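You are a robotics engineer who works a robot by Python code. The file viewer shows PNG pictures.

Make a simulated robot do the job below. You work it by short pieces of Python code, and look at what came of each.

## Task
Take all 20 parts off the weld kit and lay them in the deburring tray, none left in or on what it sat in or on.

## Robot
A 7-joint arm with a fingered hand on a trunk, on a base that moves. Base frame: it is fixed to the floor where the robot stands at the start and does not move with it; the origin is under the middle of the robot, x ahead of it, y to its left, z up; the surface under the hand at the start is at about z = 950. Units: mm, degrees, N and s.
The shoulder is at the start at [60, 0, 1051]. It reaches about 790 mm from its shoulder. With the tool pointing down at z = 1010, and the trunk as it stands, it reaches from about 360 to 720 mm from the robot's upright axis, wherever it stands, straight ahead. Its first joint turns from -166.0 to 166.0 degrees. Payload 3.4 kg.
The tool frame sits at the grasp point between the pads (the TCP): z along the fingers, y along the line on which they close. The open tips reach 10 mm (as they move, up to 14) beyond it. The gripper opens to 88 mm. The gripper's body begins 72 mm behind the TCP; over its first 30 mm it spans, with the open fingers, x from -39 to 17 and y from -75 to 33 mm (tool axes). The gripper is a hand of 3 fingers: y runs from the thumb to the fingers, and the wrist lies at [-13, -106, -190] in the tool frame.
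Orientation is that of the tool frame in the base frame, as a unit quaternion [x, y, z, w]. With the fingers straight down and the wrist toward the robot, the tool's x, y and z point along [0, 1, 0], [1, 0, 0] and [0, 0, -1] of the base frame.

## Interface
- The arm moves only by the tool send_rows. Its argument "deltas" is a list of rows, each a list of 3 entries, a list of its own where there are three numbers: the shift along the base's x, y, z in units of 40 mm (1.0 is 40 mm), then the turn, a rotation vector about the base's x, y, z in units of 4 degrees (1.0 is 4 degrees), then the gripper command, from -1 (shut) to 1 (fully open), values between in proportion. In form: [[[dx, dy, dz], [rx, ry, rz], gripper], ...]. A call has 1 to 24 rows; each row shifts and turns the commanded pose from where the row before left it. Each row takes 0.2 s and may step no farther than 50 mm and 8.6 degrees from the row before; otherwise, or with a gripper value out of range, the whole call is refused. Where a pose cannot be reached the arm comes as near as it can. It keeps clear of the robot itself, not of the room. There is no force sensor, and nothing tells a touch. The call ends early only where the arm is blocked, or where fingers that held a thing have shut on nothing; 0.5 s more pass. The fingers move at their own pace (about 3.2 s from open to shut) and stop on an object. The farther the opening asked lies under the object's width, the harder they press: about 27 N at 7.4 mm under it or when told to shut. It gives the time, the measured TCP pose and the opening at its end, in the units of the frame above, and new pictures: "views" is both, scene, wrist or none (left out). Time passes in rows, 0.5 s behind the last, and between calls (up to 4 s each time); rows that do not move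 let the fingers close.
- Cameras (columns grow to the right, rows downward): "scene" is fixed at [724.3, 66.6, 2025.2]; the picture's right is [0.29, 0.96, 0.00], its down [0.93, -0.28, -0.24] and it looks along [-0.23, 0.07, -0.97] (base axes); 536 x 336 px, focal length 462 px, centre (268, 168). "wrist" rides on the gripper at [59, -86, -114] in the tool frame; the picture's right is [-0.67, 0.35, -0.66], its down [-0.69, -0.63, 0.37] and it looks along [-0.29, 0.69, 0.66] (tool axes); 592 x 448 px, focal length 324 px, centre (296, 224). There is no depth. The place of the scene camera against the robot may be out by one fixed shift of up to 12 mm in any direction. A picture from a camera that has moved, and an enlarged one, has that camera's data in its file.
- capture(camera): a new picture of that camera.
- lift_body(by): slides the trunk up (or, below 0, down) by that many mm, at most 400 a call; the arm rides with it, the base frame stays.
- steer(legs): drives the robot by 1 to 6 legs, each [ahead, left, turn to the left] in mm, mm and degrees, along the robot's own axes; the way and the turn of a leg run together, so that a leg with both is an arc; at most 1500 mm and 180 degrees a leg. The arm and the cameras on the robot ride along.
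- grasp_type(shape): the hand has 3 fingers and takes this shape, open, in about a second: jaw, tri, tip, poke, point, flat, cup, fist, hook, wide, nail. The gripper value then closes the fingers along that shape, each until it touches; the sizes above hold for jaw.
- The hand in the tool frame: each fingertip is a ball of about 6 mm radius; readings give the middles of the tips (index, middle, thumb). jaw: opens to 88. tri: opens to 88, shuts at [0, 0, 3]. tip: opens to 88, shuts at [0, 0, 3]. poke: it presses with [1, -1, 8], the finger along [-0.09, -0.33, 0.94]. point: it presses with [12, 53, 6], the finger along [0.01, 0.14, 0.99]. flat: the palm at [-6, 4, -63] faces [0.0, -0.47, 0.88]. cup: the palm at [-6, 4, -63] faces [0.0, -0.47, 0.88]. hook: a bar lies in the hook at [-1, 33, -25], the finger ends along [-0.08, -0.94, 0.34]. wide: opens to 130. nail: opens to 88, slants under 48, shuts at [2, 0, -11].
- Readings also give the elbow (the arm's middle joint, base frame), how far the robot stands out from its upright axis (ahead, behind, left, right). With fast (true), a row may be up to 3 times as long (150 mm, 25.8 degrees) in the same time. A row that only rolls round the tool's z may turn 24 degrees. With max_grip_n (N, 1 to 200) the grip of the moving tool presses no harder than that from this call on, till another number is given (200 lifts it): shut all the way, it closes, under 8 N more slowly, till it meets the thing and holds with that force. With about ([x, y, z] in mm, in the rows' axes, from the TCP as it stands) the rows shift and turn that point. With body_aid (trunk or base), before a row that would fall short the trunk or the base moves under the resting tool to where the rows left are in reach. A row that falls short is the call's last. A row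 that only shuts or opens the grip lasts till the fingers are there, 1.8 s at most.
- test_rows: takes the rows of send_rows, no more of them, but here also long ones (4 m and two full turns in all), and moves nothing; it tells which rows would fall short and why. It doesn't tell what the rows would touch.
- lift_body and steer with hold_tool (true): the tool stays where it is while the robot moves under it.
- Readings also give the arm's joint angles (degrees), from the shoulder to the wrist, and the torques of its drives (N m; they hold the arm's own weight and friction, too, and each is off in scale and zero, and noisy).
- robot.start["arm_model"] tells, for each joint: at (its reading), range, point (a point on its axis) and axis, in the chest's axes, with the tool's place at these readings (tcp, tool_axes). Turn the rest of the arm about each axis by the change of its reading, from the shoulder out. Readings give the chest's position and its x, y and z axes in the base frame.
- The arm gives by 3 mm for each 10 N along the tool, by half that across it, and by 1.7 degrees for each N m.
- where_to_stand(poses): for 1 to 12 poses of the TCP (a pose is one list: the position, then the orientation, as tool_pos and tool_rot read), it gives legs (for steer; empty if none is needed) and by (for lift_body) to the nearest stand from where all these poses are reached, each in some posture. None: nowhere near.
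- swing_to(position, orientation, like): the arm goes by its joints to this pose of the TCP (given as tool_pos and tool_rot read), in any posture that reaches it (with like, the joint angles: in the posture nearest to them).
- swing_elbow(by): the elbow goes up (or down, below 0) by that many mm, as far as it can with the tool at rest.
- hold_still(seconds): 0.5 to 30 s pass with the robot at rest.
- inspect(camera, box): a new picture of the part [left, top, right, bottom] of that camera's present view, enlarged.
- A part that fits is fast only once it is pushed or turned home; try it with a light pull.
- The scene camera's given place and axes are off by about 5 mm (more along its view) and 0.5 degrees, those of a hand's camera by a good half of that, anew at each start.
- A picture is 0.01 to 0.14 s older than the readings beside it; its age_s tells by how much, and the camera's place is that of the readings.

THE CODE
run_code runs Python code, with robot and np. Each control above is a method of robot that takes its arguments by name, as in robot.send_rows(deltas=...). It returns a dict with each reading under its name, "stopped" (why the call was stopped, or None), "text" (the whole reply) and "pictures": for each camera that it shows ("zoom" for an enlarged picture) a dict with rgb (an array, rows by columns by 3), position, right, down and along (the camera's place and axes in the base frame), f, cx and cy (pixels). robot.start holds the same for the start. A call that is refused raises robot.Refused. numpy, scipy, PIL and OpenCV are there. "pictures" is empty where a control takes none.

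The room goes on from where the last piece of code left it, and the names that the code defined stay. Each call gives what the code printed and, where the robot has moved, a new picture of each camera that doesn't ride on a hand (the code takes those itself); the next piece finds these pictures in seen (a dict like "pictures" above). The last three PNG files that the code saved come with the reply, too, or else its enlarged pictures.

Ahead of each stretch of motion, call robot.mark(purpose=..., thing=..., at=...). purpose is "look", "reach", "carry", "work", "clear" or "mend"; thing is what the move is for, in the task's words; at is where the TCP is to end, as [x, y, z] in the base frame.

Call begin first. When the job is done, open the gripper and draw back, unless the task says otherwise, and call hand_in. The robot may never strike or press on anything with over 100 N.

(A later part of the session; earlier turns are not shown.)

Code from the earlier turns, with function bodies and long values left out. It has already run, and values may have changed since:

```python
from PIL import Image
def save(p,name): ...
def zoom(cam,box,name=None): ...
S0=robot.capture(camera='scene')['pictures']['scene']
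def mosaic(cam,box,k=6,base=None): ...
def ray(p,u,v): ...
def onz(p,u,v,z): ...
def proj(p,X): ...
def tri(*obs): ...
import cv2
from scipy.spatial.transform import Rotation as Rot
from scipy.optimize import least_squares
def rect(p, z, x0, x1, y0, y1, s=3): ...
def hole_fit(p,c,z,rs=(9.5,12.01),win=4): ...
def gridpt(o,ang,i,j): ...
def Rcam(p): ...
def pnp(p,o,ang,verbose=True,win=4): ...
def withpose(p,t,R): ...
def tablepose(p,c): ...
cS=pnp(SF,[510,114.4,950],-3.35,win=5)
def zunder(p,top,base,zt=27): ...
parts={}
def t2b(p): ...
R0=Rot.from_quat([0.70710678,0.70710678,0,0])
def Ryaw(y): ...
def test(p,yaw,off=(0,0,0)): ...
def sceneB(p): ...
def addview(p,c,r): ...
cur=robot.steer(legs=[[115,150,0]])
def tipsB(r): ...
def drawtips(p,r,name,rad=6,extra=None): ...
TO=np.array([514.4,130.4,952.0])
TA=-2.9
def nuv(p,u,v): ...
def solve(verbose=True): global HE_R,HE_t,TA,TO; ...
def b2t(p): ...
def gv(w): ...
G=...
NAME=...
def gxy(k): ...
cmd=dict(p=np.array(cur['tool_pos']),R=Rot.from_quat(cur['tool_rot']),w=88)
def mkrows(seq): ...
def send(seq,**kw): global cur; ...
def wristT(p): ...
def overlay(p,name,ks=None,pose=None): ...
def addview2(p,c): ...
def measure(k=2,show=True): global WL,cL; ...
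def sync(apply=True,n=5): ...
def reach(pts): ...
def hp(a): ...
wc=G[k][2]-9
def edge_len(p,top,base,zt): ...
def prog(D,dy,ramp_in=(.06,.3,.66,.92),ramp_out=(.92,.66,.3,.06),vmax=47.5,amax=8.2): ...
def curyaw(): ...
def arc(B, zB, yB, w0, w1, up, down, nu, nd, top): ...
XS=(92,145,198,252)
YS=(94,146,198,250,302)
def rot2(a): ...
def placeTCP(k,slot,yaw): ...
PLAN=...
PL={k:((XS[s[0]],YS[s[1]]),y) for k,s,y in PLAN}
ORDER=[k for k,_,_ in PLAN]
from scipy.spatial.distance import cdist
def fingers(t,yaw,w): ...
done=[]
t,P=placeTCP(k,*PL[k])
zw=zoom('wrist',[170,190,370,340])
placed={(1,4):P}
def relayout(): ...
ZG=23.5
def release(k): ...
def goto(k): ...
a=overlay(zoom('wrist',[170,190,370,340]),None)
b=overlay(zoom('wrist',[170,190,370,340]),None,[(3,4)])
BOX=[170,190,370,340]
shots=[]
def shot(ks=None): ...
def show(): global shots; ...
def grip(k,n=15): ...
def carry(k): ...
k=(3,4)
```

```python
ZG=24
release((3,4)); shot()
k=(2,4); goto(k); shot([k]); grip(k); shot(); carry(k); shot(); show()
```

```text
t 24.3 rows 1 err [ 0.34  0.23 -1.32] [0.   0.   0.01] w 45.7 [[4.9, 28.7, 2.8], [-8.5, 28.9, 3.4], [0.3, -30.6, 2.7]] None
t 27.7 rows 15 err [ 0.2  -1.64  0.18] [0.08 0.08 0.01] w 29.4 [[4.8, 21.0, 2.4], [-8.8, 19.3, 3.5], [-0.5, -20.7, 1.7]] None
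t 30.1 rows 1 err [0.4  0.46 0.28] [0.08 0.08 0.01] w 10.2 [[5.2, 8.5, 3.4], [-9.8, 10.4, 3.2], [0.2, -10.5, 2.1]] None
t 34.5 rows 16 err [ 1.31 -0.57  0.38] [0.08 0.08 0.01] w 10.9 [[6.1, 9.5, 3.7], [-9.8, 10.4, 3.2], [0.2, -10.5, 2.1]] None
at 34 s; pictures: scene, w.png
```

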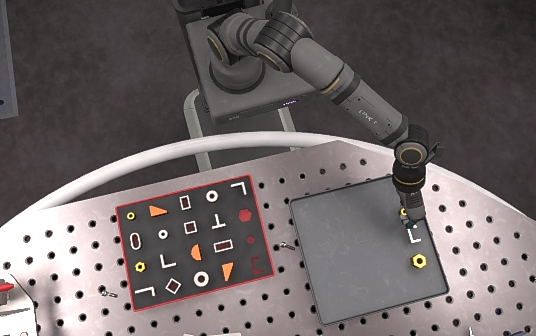

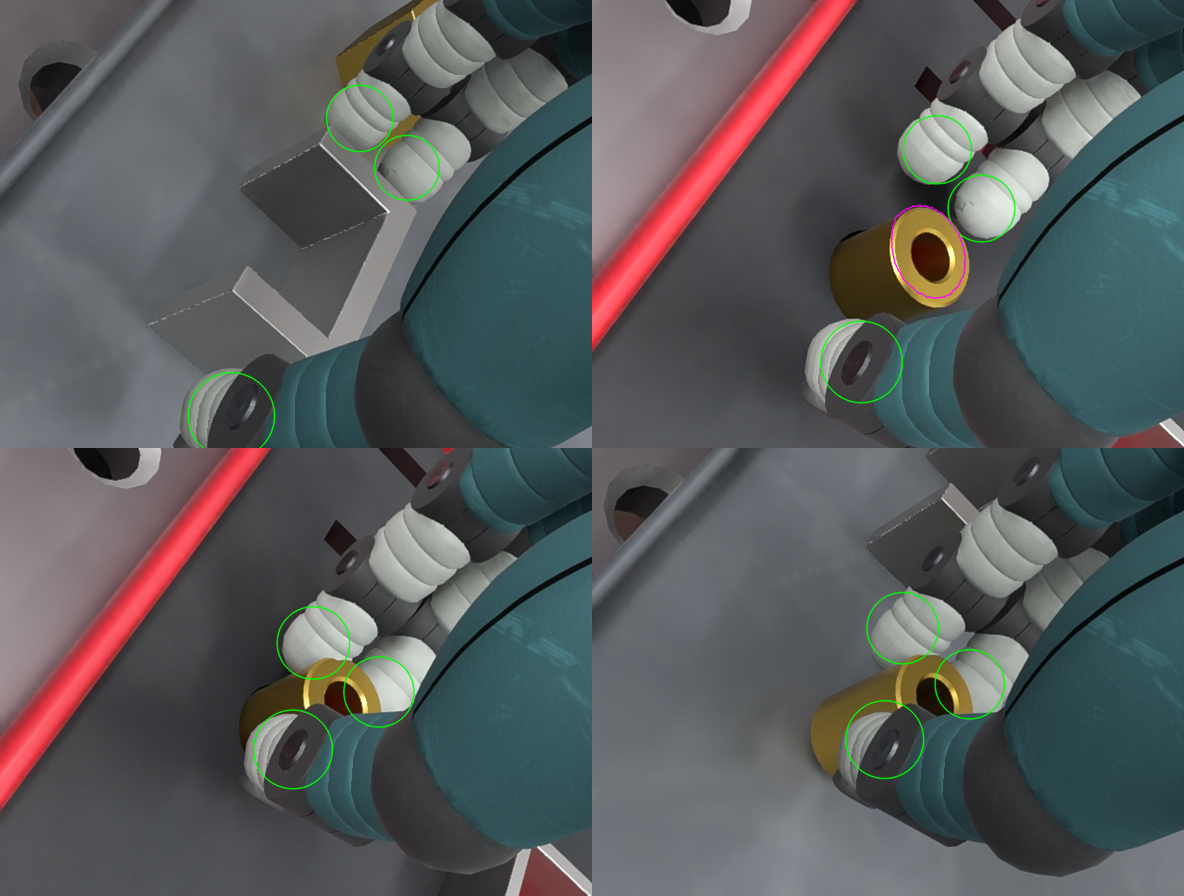

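```python
def carry(k):
    t,P=placeTCP(k,*PL[k]); z=b2t(cmd['p'])[2]; zp=z+DZ; w0=cur['width']
    robot.mark(purpose='carry',thing='part: '+NAME[k],at=t2b([*t,zp]).tolist())
    send(arc(t,zp,PL[k][1],cmd['w'],cmd['w'],[z+4,z+14,z+29,z+41,z+48],[47,40,28,14,4,0],2,2,74))
    placed[k]=P
    assert cur['width']>w0-3.5,'slipped?'
DZ=0.2
release((2,4)); shot()
k=(2,3); goto(k); shot([k]); grip(k); carry(k); shot(); release(k); shot()
k=(0,3); goto(k); shot([k]); grip(k); carry(k); shot(); show()
```

```text
t 35.9 rows 1 err [ 1.21 -0.67  0.28] [0.   0.   0.01] w 27.6 [[5.1, 19.3, 2.9], [-9.5, 18.8, 2.9], [-0.1, -19.6, 1.9]] None
t 40.1 rows 16 err [ 0.01 -0.95  1.98] [0.08 0.08 0.01] w 33.8 [[5.0, 23.4, 3.8], [-8.6, 22.3, 4.4], [0.8, -23.2, 2.1]] None
t 41.2 rows 1 err [ 0.51 -0.85  1.58] [0.08 0.08 0.01] w 19.2 [[5.2, 14.0, 3.3], [-9.7, 14.6, 2.6], [-0.5, -13.2, 2.2]] None
t 45.4 rows 18 err [ 0.66 -1.41  0.18] [ 0.    0.   -0.15] w 17.4 [[5.2, 14.0, 3.3], [-9.7, 14.6, 2.6], [-1.3, -13.8, 1.5]] None
t 46.6 rows 1 err [ 0.26 -1.51 -0.32] [-0.08  0.08  0.01] w 31.7 [[5.4, 20.8, 3.2], [-8.3, 21.1, 3.1], [-0.5, -22.1, 1.9]] None
t 50.4 rows 17 err [ 1.65  0.86 -0.32] [0.   0.   0.01] w 38.6 [[5.6, 25.3, 2.7], [-9.2, 24.6, 2.9], [-1.0, -26.3, 2.0]] None
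t 52.0 rows 1 err [ 1.45  0.76 -0.32] [0.   0.   0.01] w 23.8 [[4.5, 15.6, 2.4], [-9.0, 15.6, 2.2], [0.4, -16.6, 2.3]] None
t 56.0 rows 18 err [ 0.09 -0.17 -1.12] [ 0.09 -0.08 -0.07] w 20.2 [[5.1, 14.5, 3.4], [-10.1, 14.8, 3.4], [0.4, -16.6, 2.3]] None
Traceback (most recent call last):
  File "code24", line 10, in <module>
    k=(0,3); goto(k); shot([k]); grip(k); carry(k); shot(); show()
                                          ~~~~~^^^
  File "code24", line 6, in carry
    assert cur['width']>w0-3.5,'slipped?'
           ^^^^^^^^^^^^^^^^^^^
AssertionError: slipped?
at 56 s; pictures: scene, 372_zoom.png, 375_zoom.png, 378_zoom.png
```

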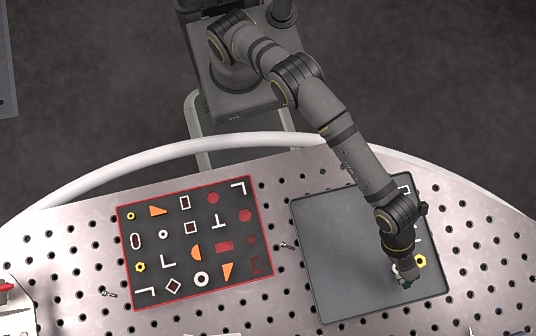

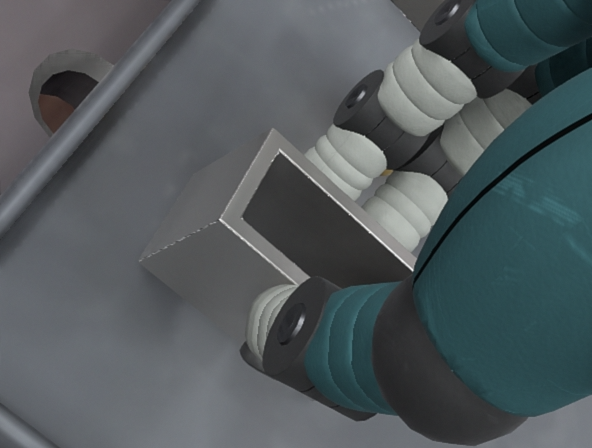

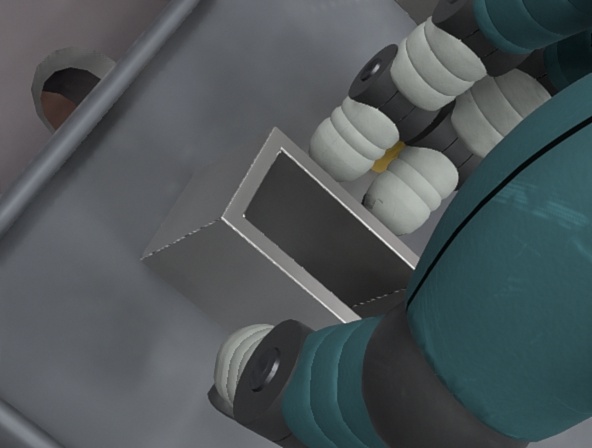

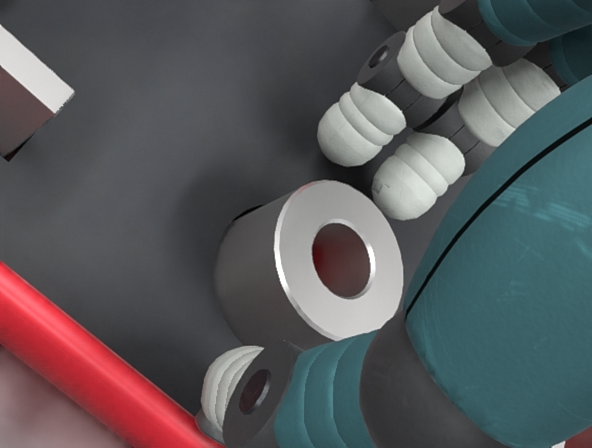

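```python
shot(); show()
```

```text
at 56 s; pictures: w.png
```

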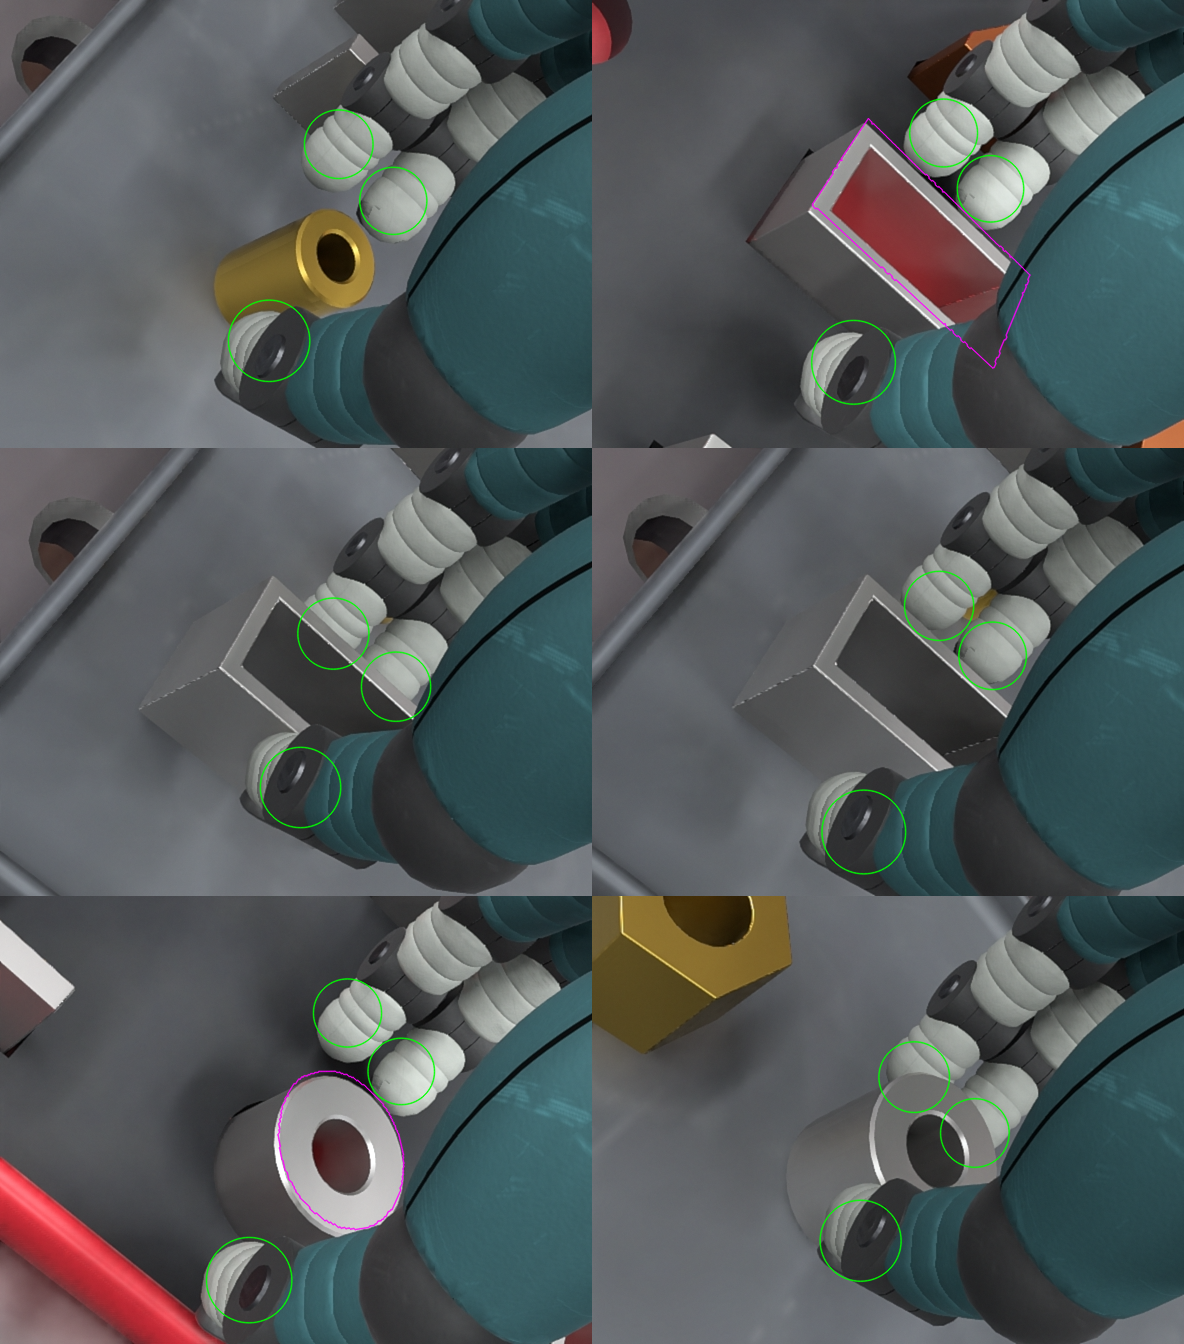

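```python
def carry(k):
    t,P=placeTCP(k,*PL[k]); z=b2t(cmd['p'])[2]; zp=z+DZ
    robot.mark(purpose='carry',thing='part: '+NAME[k],at=t2b([*t,zp]).tolist())
    send(arc(t,zp,PL[k][1],cmd['w'],cmd['w'],[z+3,z+13,z+29,z+41,z+48],[47,40,28,14,4,0],2,2,74))
    placed[k]=P
    assert cur['width']>cmd['w']+1.5,'slipped?'
DZ=0.4
release((0,3)); shot()
k=(1,3); goto(k); shot([k]); show()
```

```text
t 58.0 rows 1 err [ 0.39 -0.57 -1.02] [ 0.16  0.01 -0.07] w 35.0 [[4.6, 24.6, 2.7], [-9.3, 24.1, 3.9], [0.8, -24.2, 1.7]] None
t 62.6 rows 16 err [ 1.5   0.5  -1.02] [ 0.08 -0.08  0.01] w 42.5 [[5.8, 28.8, 2.8], [-9.1, 27.5, 3.1], [0.5, -29.4, 2.3]] None
at 63 s; pictures: scene, w.png
```

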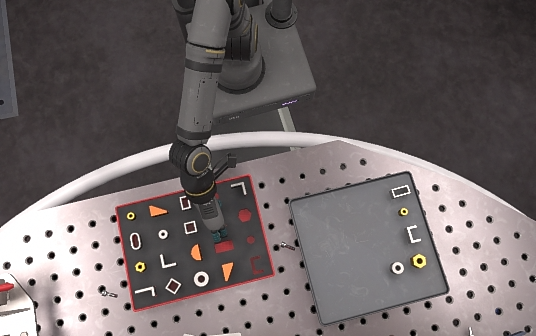

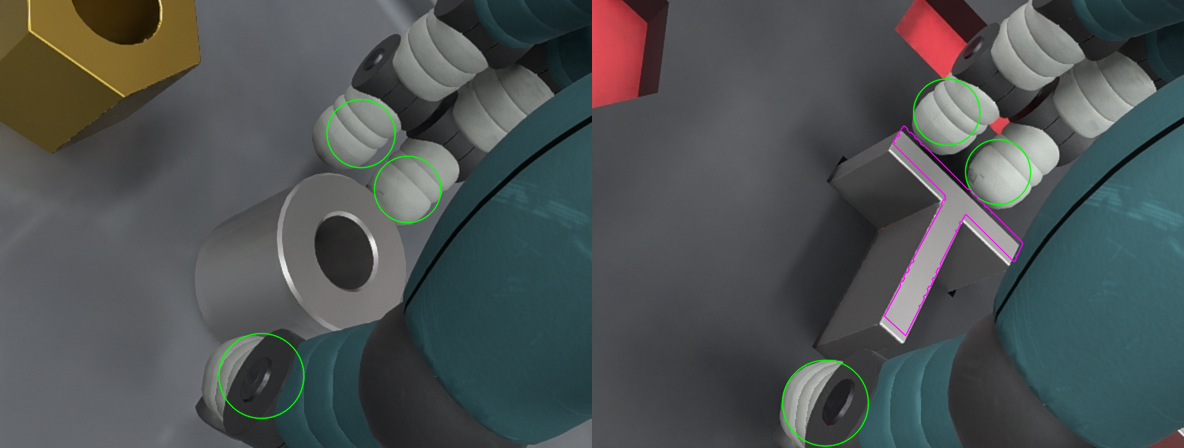

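```python
k=(1,3); grip(k); shot(); carry(k); shot(); release(k); shot()
k=(1,2); goto(k); shot([k]); grip(k); shot(); carry(k); shot(); show()
print(cur['joint angles'],sync(False))
```

```text
t 64.0 rows 1 err [ 0.7   0.4  -0.92] [ 0.08 -0.08  0.01] w 26.7 [[4.8, 18.9, 3.1], [-10.5, 19.2, 2.5], [-0.2, -18.1, 1.9]] None
t 68.2 rows 17 err [ 0.56  1.29 -1.12] [ 0.08 -0.08  0.01] w 25.7 [[4.8, 18.9, 3.1], [-10.5, 19.2, 2.5], [-0.2, -18.1, 1.9]] None
t 69.4 rows 1 err [ 0.26  1.29 -0.62] [ 0.08 -0.08  0.01] w 39.6 [[4.7, 26.2, 3.6], [-9.5, 26.2, 3.1], [0.3, -25.3, 1.9]] None
t 74.0 rows 17 err [-0.28  0.24  1.38] [ 0.08 -0.08  0.01] w 39.6 [[4.8, 25.7, 2.2], [-9.0, 26.8, 3.0], [0.3, -25.3, 1.9]] None
t 75.6 rows 1 err [-0.18  0.34  1.18] [ 0.08 -0.08  0.01] w 21.1 [[5.1, 15.0, 3.0], [-8.5, 16.2, 3.8], [0.7, -16.3, 1.9]] None
t 80.4 rows 18 err [-0.85 -0.45  1.18] [ 0.08 -0.08  0.01] w 21.0 [[5.1, 15.0, 3.0], [-8.5, 16.2, 3.8], [0.7, -16.3, 1.9]] None
[-17.7, 25.3, 13.0, 91.6, -40.6, 37.1, 57.5] [-0.08 -0.42  0.01]
at 80 s; pictures: scene, w.png
```

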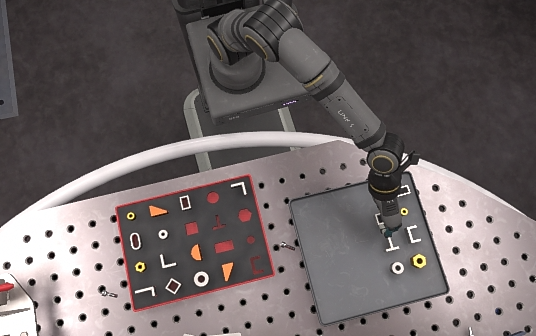

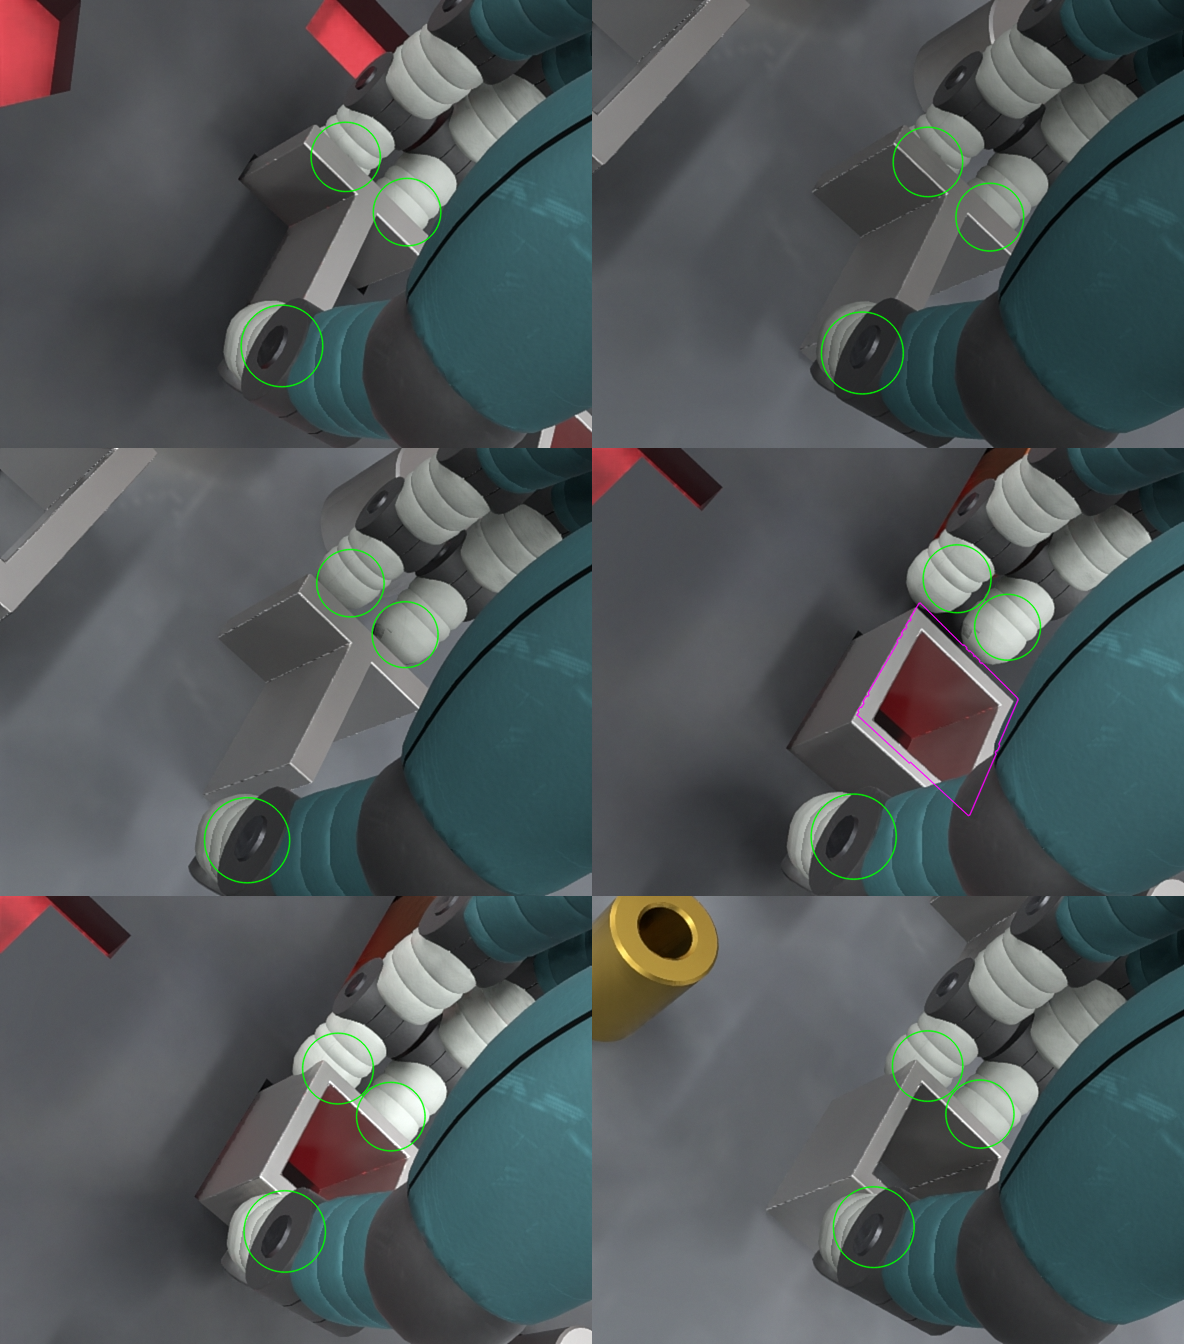

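```python
G[(0,4)]=((5.3,-42.2),91,5,0)
release((1,2)); shot()
k=(0,4); goto(k); shot([k]); show()
print(cur['joint angles'],sync(False))
```

```text
t 81.8 rows 1 err [-0.75 -0.25  1.08] [ 0.08 -0.08  0.01] w 34.0 [[5.0, 23.0, 2.5], [-9.1, 24.3, 3.7], [0.2, -23.8, 2.1]] None
t 87.0 rows 19 err [ 1.27 -0.07 -1.42] [-0.11  0.   -0.13] w 16.7 [[5.2, 13.5, 2.9], [-10.3, 15.5, 2.7], [0.1, -16.3, 2.3]] None
[49.1, 16.9, 25.1, 105.0, 27.7, 76.4, -122.3] [ 0.37  0.43 -0.59]
at 87 s; pictures: scene, w.png
```

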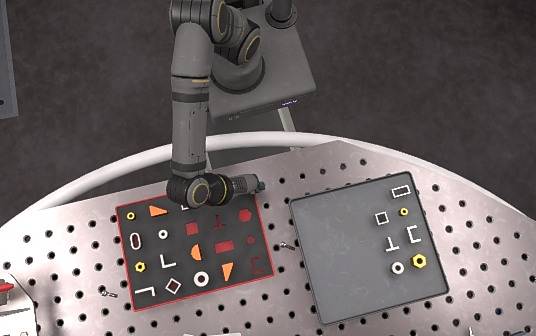

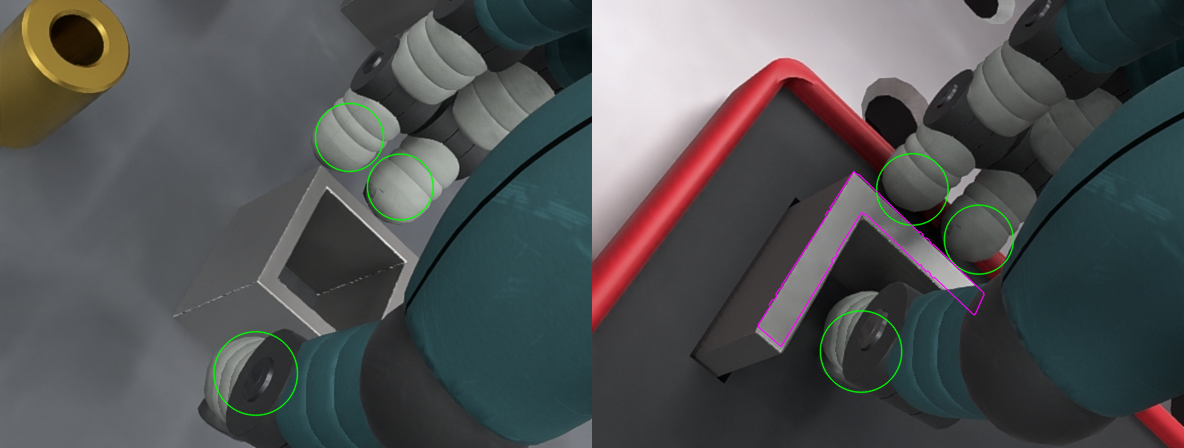

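```python
def carry(k):
    t,P=placeTCP(k,*PL[k]); z=b2t(cmd['p'])[2]; zp=z+DZ
    robot.mark(purpose='carry',thing='part: '+NAME[k],at=t2b([*t,zp]).tolist())
    send(arc(t,zp,PL[k][1],cmd['w'],cmd['w'],[z+3,z+13,z+29,z+41,z+48],[47,40,28,14,4,0],2,2,74))
    placed[k]=P
    assert G[k][2]<8 or cur['width']>cmd['w']+1.5,'slipped?'
k=(0,4); grip(k); shot(); carry(k); shot(); show()
```

```text
t 88.7 rows 1 err [ 1.67  0.43 -1.92] [-0.11  0.   -0.13] w 0.0 [[4.9, 5.9, 3.0], [-8.7, 6.9, 3.0], [-0.1, -7.0, 1.7]] None
t 92.8 rows 15 err [-0.56 -0.2  -1.42] [-0.11  0.   -0.13] w 0.0 [[5.0, 5.0, 2.9], [-8.7, 6.9, 3.0], [-0.1, -7.0, 1.7]] None
at 93 s; pictures: scene, w.png
```

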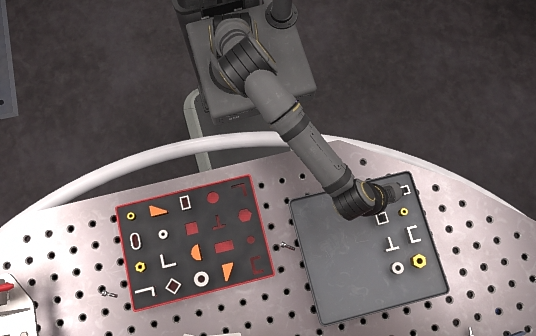

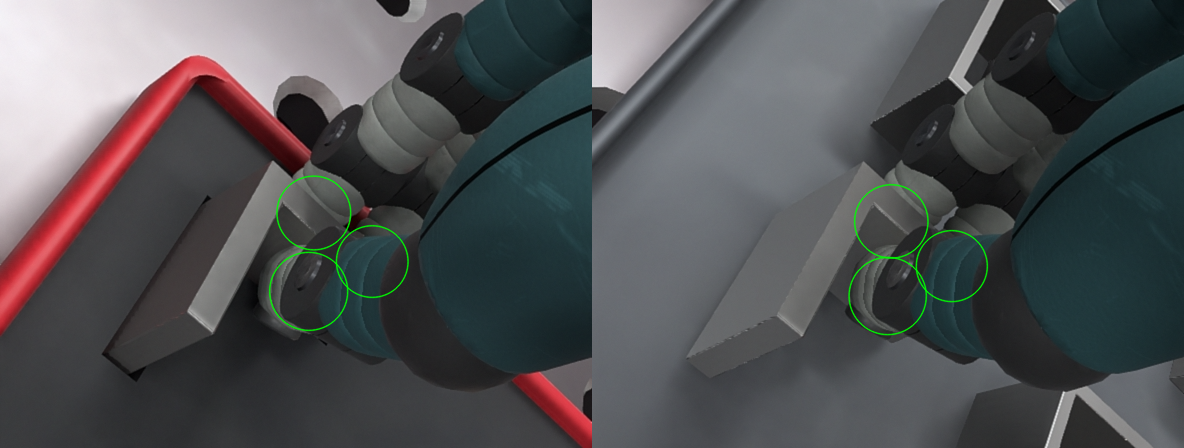

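```python
release((0,4)); shot()
k=(2,2); goto(k); shot([k]); grip(k); shot(); carry(k); shot(); release(k); shot()
k=(3,3); goto(k); shot([k]); show()
```

```text
t 93.9 rows 1 err [-0.66 -0.2  -1.22] [-0.11  0.   -0.13] w 15.8 [[5.4, 14.3, 3.5], [-8.5, 13.1, 2.8], [-0.7, -15.5, 2.2]] None
t 98.3 rows 17 err [ 0.25 -0.38  2.38] [-0.11  0.   -0.13] w 31.4 [[4.9, 22.2, 2.6], [-8.0, 21.2, 2.4], [0.0, -21.4, 3.0]] None
t 99.9 rows 1 err [ 0.25 -0.38  2.48] [-0.11  0.   -0.13] w 14.4 [[4.2, 9.9, 3.1], [-8.4, 11.9, 3.1], [-0.1, -14.5, 1.4]] None
t 103.6 rows 17 err [0.85 2.98 1.68] [-0.11  0.   -0.13] w 14.1 [[4.6, 10.1, 2.7], [-8.4, 10.9, 3.0], [-1.6, -13.6, 1.6]] None
t 105.0 rows 1 err [ 0.65  2.48 -0.62] [-0.11  0.12 -0.13] w 29.1 [[5.3, 20.1, 3.1], [-9.0, 20.0, 3.2], [0.2, -20.9, 2.4]] None
t 108.3 rows 14 err [-0.31  2.29  0.58] [0.05 0.22 0.21] w 33.2 [[5.6, 21.8, 3.5], [-9.7, 21.9, 3.7], [0.3, -23.0, 2.2]] None
at 108 s; pictures: scene, w.png
```

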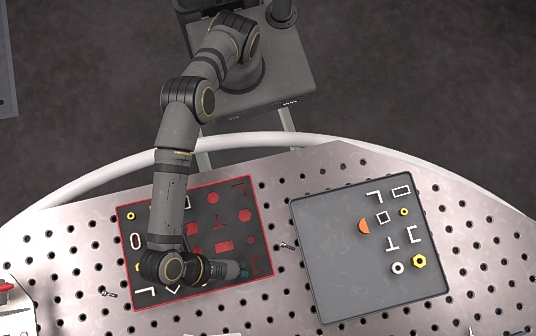

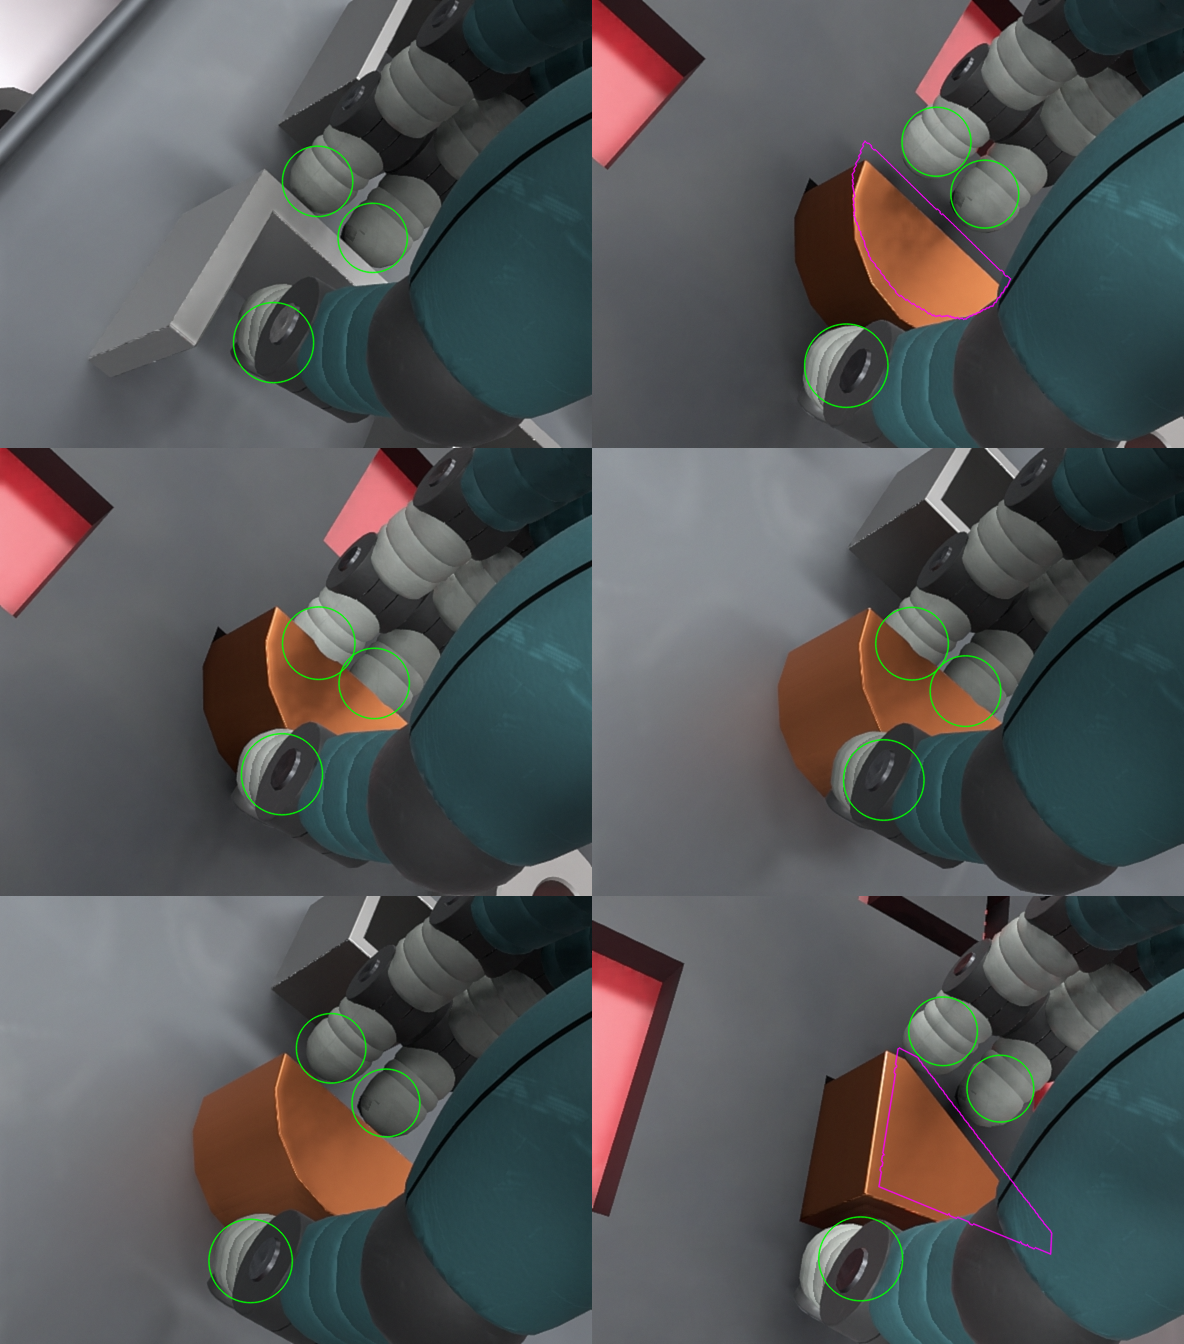

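```python
print(sync(False), cur['joint angles'], cur['chest position'],cur['robot x, y, heading'])
def scenetop(name='top.png'):
    global SN
    SN=withpose(mosaic('scene',[105,160,460,330],4,S0),cS['t'],cS['R'])
    s=2; im=rect(SN,27,-45,350,-350,365,s).copy()
    for P in [parts[k] for k in ORDER if k not in placed]+list(placed.values()):
        cv2.polylines(im,[((np.c_[P[:,1]+350,P[:,0]+45]*s-.5)*16).astype('int32')],True,(0,255,0),1,cv2.LINE_AA,4)
    Image.fromarray(im).save(name)
measure(); overlay(WL,'w.png',[(3,3),(3,2)],cL); scenetop()
```

```text
[0.76 0.69 0.24] [39.0, 51.9, 22.3, 50.7, 19.9, 81.3, -94.8] [116.6, 154.2, 1050.8] [119.1, 156.6, -0.1]
no pnp
at 108 s; pictures: scene, w.png, top.png
```

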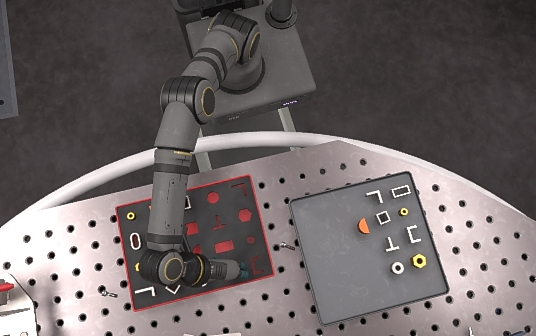

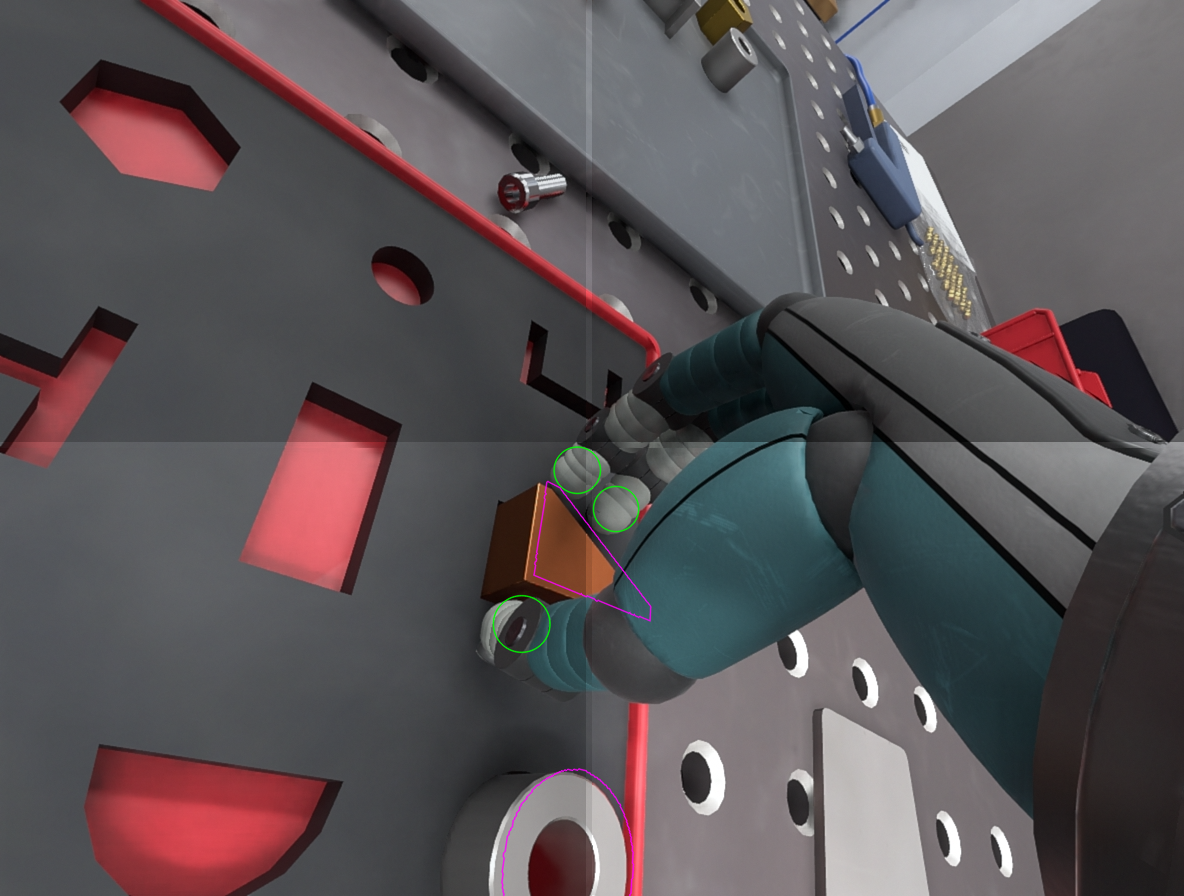

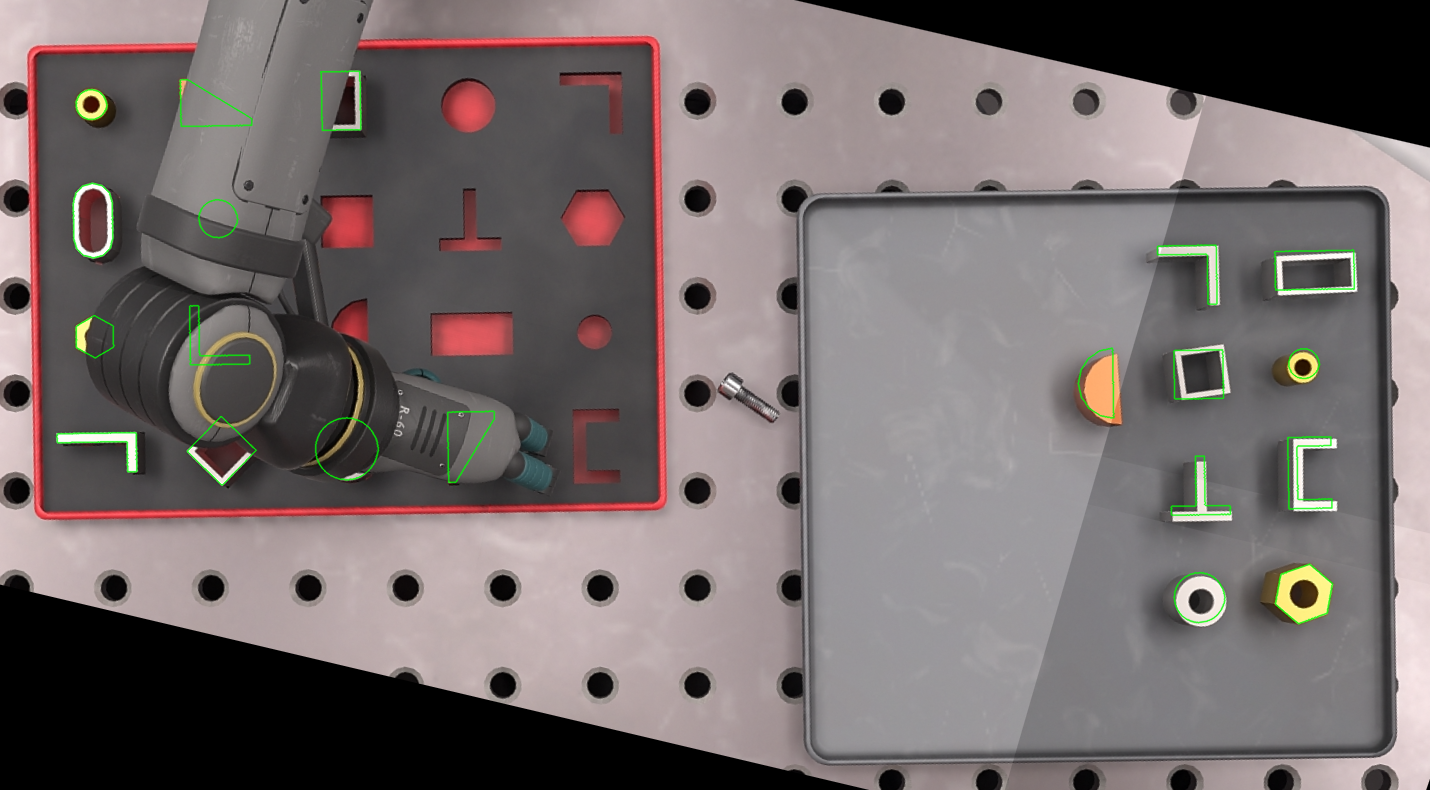

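```python
def offset(p,obs):
    q=wristT(p); X=np.array([o[0] for o in obs],float); U=np.array([o[1] for o in obs],float)
    s=least_squares(lambda d:(proj(q,X-d)-U).ravel(),np.zeros(3))
    R=Rot.from_matrix(Rcam(q))*HE_R.inv(); t=q['position']+s.x-R.apply(HE_t)
    print('res',s.fun.round(1),'vs reading',s.x,'vs cmd',t-b2t(cmd['p'])); return t-b2t(cmd['p'])
d=offset(WL,[((160.9,-126.3,27),(526,580)),((160.5,-102.9,27),(539,484)),((109.8,-94.8,12),(312,382)),((130.7,-94.5,12),(402,425)),((131.2,-135.4,12),(352,595)),((110.3,-135.7,12),(240,560))])
```

```text
res [-1.   1.7  0.4  1.4  2.  -0.5  0.6 -1.  -1.6 -0.7 -0.2 -0.6] vs reading [1.49 1.93 0.2 ] vs cmd [ 0.45  2.51 -1.99]
at 108 s; pictures: none, as the robot has not moved
```

```python
sync()
k=(3,3)
p=t2b([*(gxy(k)+[0.3,-1.6]),ZG+0.5])
send([(p,cmd['R'],G[k][2]+6),(p,cmd['R'],G[k][2]-10)],max_grip_n=15); shot([k])
assert cur['width']>12
carry(k); shot(); show()
```

```text
t 110.1 rows 2 err [-0.92  0.81 -1.52] [0.14 0.09 0.21] w 16.5 [[4.0, 12.7, 2.6], [-9.0, 11.5, 2.3], [-0.1, -13.9, 1.8]] None
t 114.3 rows 15 err [-0.04 -1.74 -1.12] [ 0.08 -0.14 -0.08] w 15.7 [[5.9, 12.4, 2.8], [-9.0, 11.5, 2.3], [1.4, -14.3, 1.8]] None
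at 114 s; pictures: scene, w.png
```

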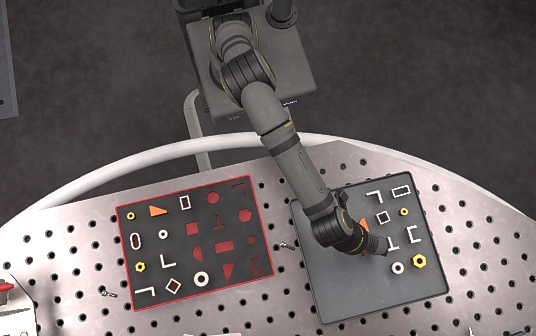

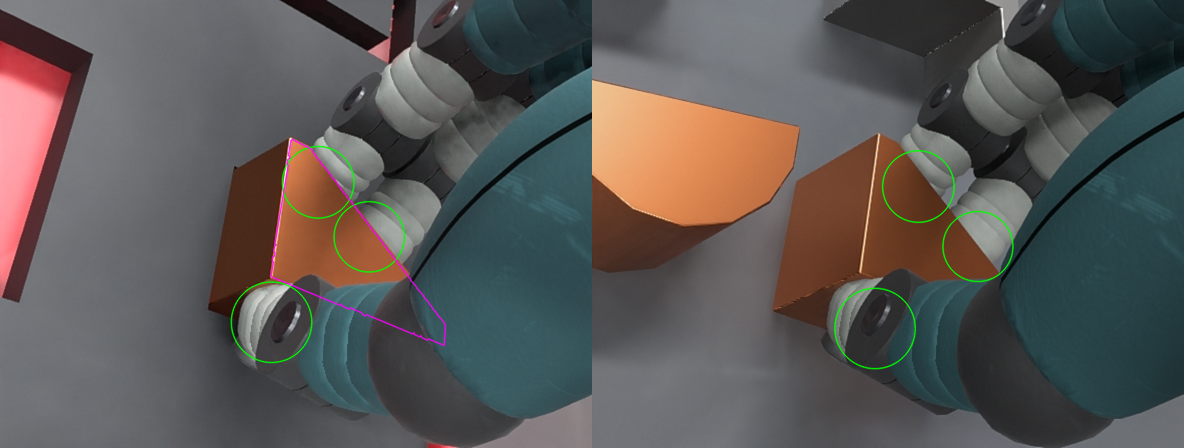

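```python
ZG=24.5
def goto(k,dz=0,ex=14):
    sync()
    robot.mark(purpose='reach',thing='part: '+NAME[k],at=t2b([*gxy(k),ZG+dz]).tolist())
    z=b2t(cmd['p'])[2]
    send(arc(gxy(k),ZG+dz,G[k][1],cmd['w'],G[k][2]+ex,[z+10,z+27,z+40],[44,38,26,13,4,0],1,2,70))
release((3,3)); shot()
k=(3,2); goto(k,0.3,12); shot([k]); grip(k,18); shot(); carry(k); shot(); release(k); shot()
k=(1,1); goto(k); shot([k]); show()
```

```text
t 115.6 rows 1 err [-0.14 -0.14 -2.02] [ 0.08 -0.14 -0.08] w 30.5 [[5.4, 21.4, 2.6], [-9.5, 22.0, 3.7], [-0.7, -21.9, 2.2]] None
t 119.0 rows 15 err [0.19 0.18 0.68] [ 0.08 -0.08  0.01] w 42.1 [[5.0, 27.5, 3.7], [-8.7, 28.1, 3.9], [-0.2, -27.9, 2.6]] None
t 120.6 rows 1 err [0.29 0.18 0.58] [ 0.08 -0.08  0.01] w 23.3 [[6.1, 16.2, 2.7], [-8.6, 18.0, 3.2], [-0.1, -20.5, 1.8]] None
Traceback (most recent call last):
  File "code34", line 8, in <module>
    k=(3,2); goto(k,0.3,12); shot([k]); grip(k,18); shot(); carry(k); shot(); release(k); shot()
                                        ~~~~^^^^^^
  File "code22", line 9, in grip
    assert -6<cur['width']-G[k][2]<4,'width'
           ^^^^^^^^^^^^^^^^^^^^^^^^^
AssertionError: width
at 121 s; pictures: scene, 493_zoom.png, 501_zoom.png
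```

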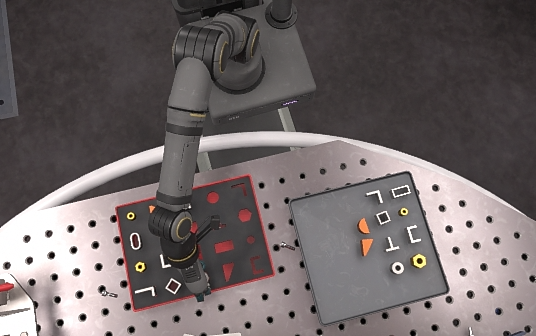

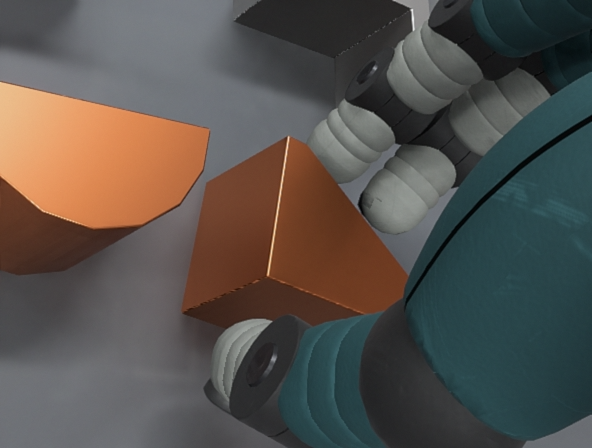

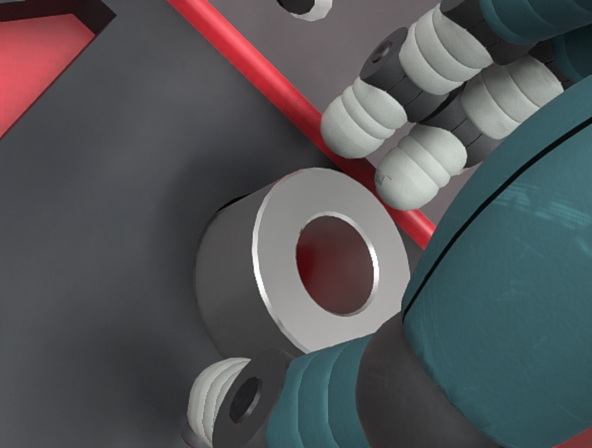

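```python
shots=shots[-1:]; shot([(3,2)]); show()
```

```text
at 121 s; pictures: w.png
```

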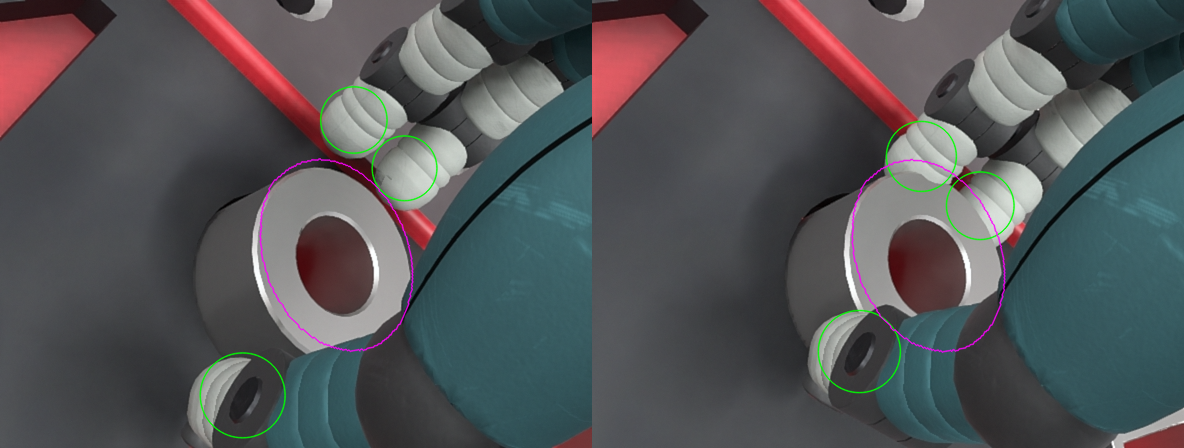

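```python
TO=TO+[-1.0,-0.3,0]
def grip(k,n=15):
    send([(cmd['p'],cmd['R'],max(0,G[k][2]-12))],max_grip_n=n)
    assert -8.5<cur['width']-G[k][2]<4,'width'
k=(3,2); cmd['w']=18.5; carry(k); shot(); release(k); shot()
k=(1,1); goto(k); shot([k]); grip(k); carry(k); shot(); show()
```

```text
t 124.6 rows 17 err [-0.77 -2.27 -0.42] [-0.   -0.16  0.01] w 22.3 [[5.8, 15.2, 1.9], [-9.8, 17.4, 2.9], [1.4, -19.7, 1.8]] None
t 126.0 rows 1 err [-0.87 -2.47 -0.82] [-0.08 -0.08  0.01] w 40.6 [[5.1, 26.6, 3.1], [-10.4, 26.4, 2.8], [-0.7, -28.4, 2.7]] None
t 130.2 rows 18 err [-1.11  1.    1.18] [ 0.08 -0.08  0.01] w 33.5 [[4.7, 23.2, 3.4], [-8.8, 22.5, 4.0], [-0.1, -24.1, 2.8]] None
t 131.7 rows 1 err [ 0.79  0.5  -0.42] [ 0.08 -0.08  0.01] w 15.9 [[5.3, 13.3, 2.8], [-9.8, 13.8, 3.2], [0.1, -12.3, 2.2]] None
t 136.4 rows 18 err [-1.91  1.38  1.08] [ 0.16 -0.    0.01] w 15.6 [[5.1, 11.5, 3.1], [-8.7, 13.1, 3.2], [0.1, -12.3, 2.2]] None
at 136 s; pictures: scene, w.png
```

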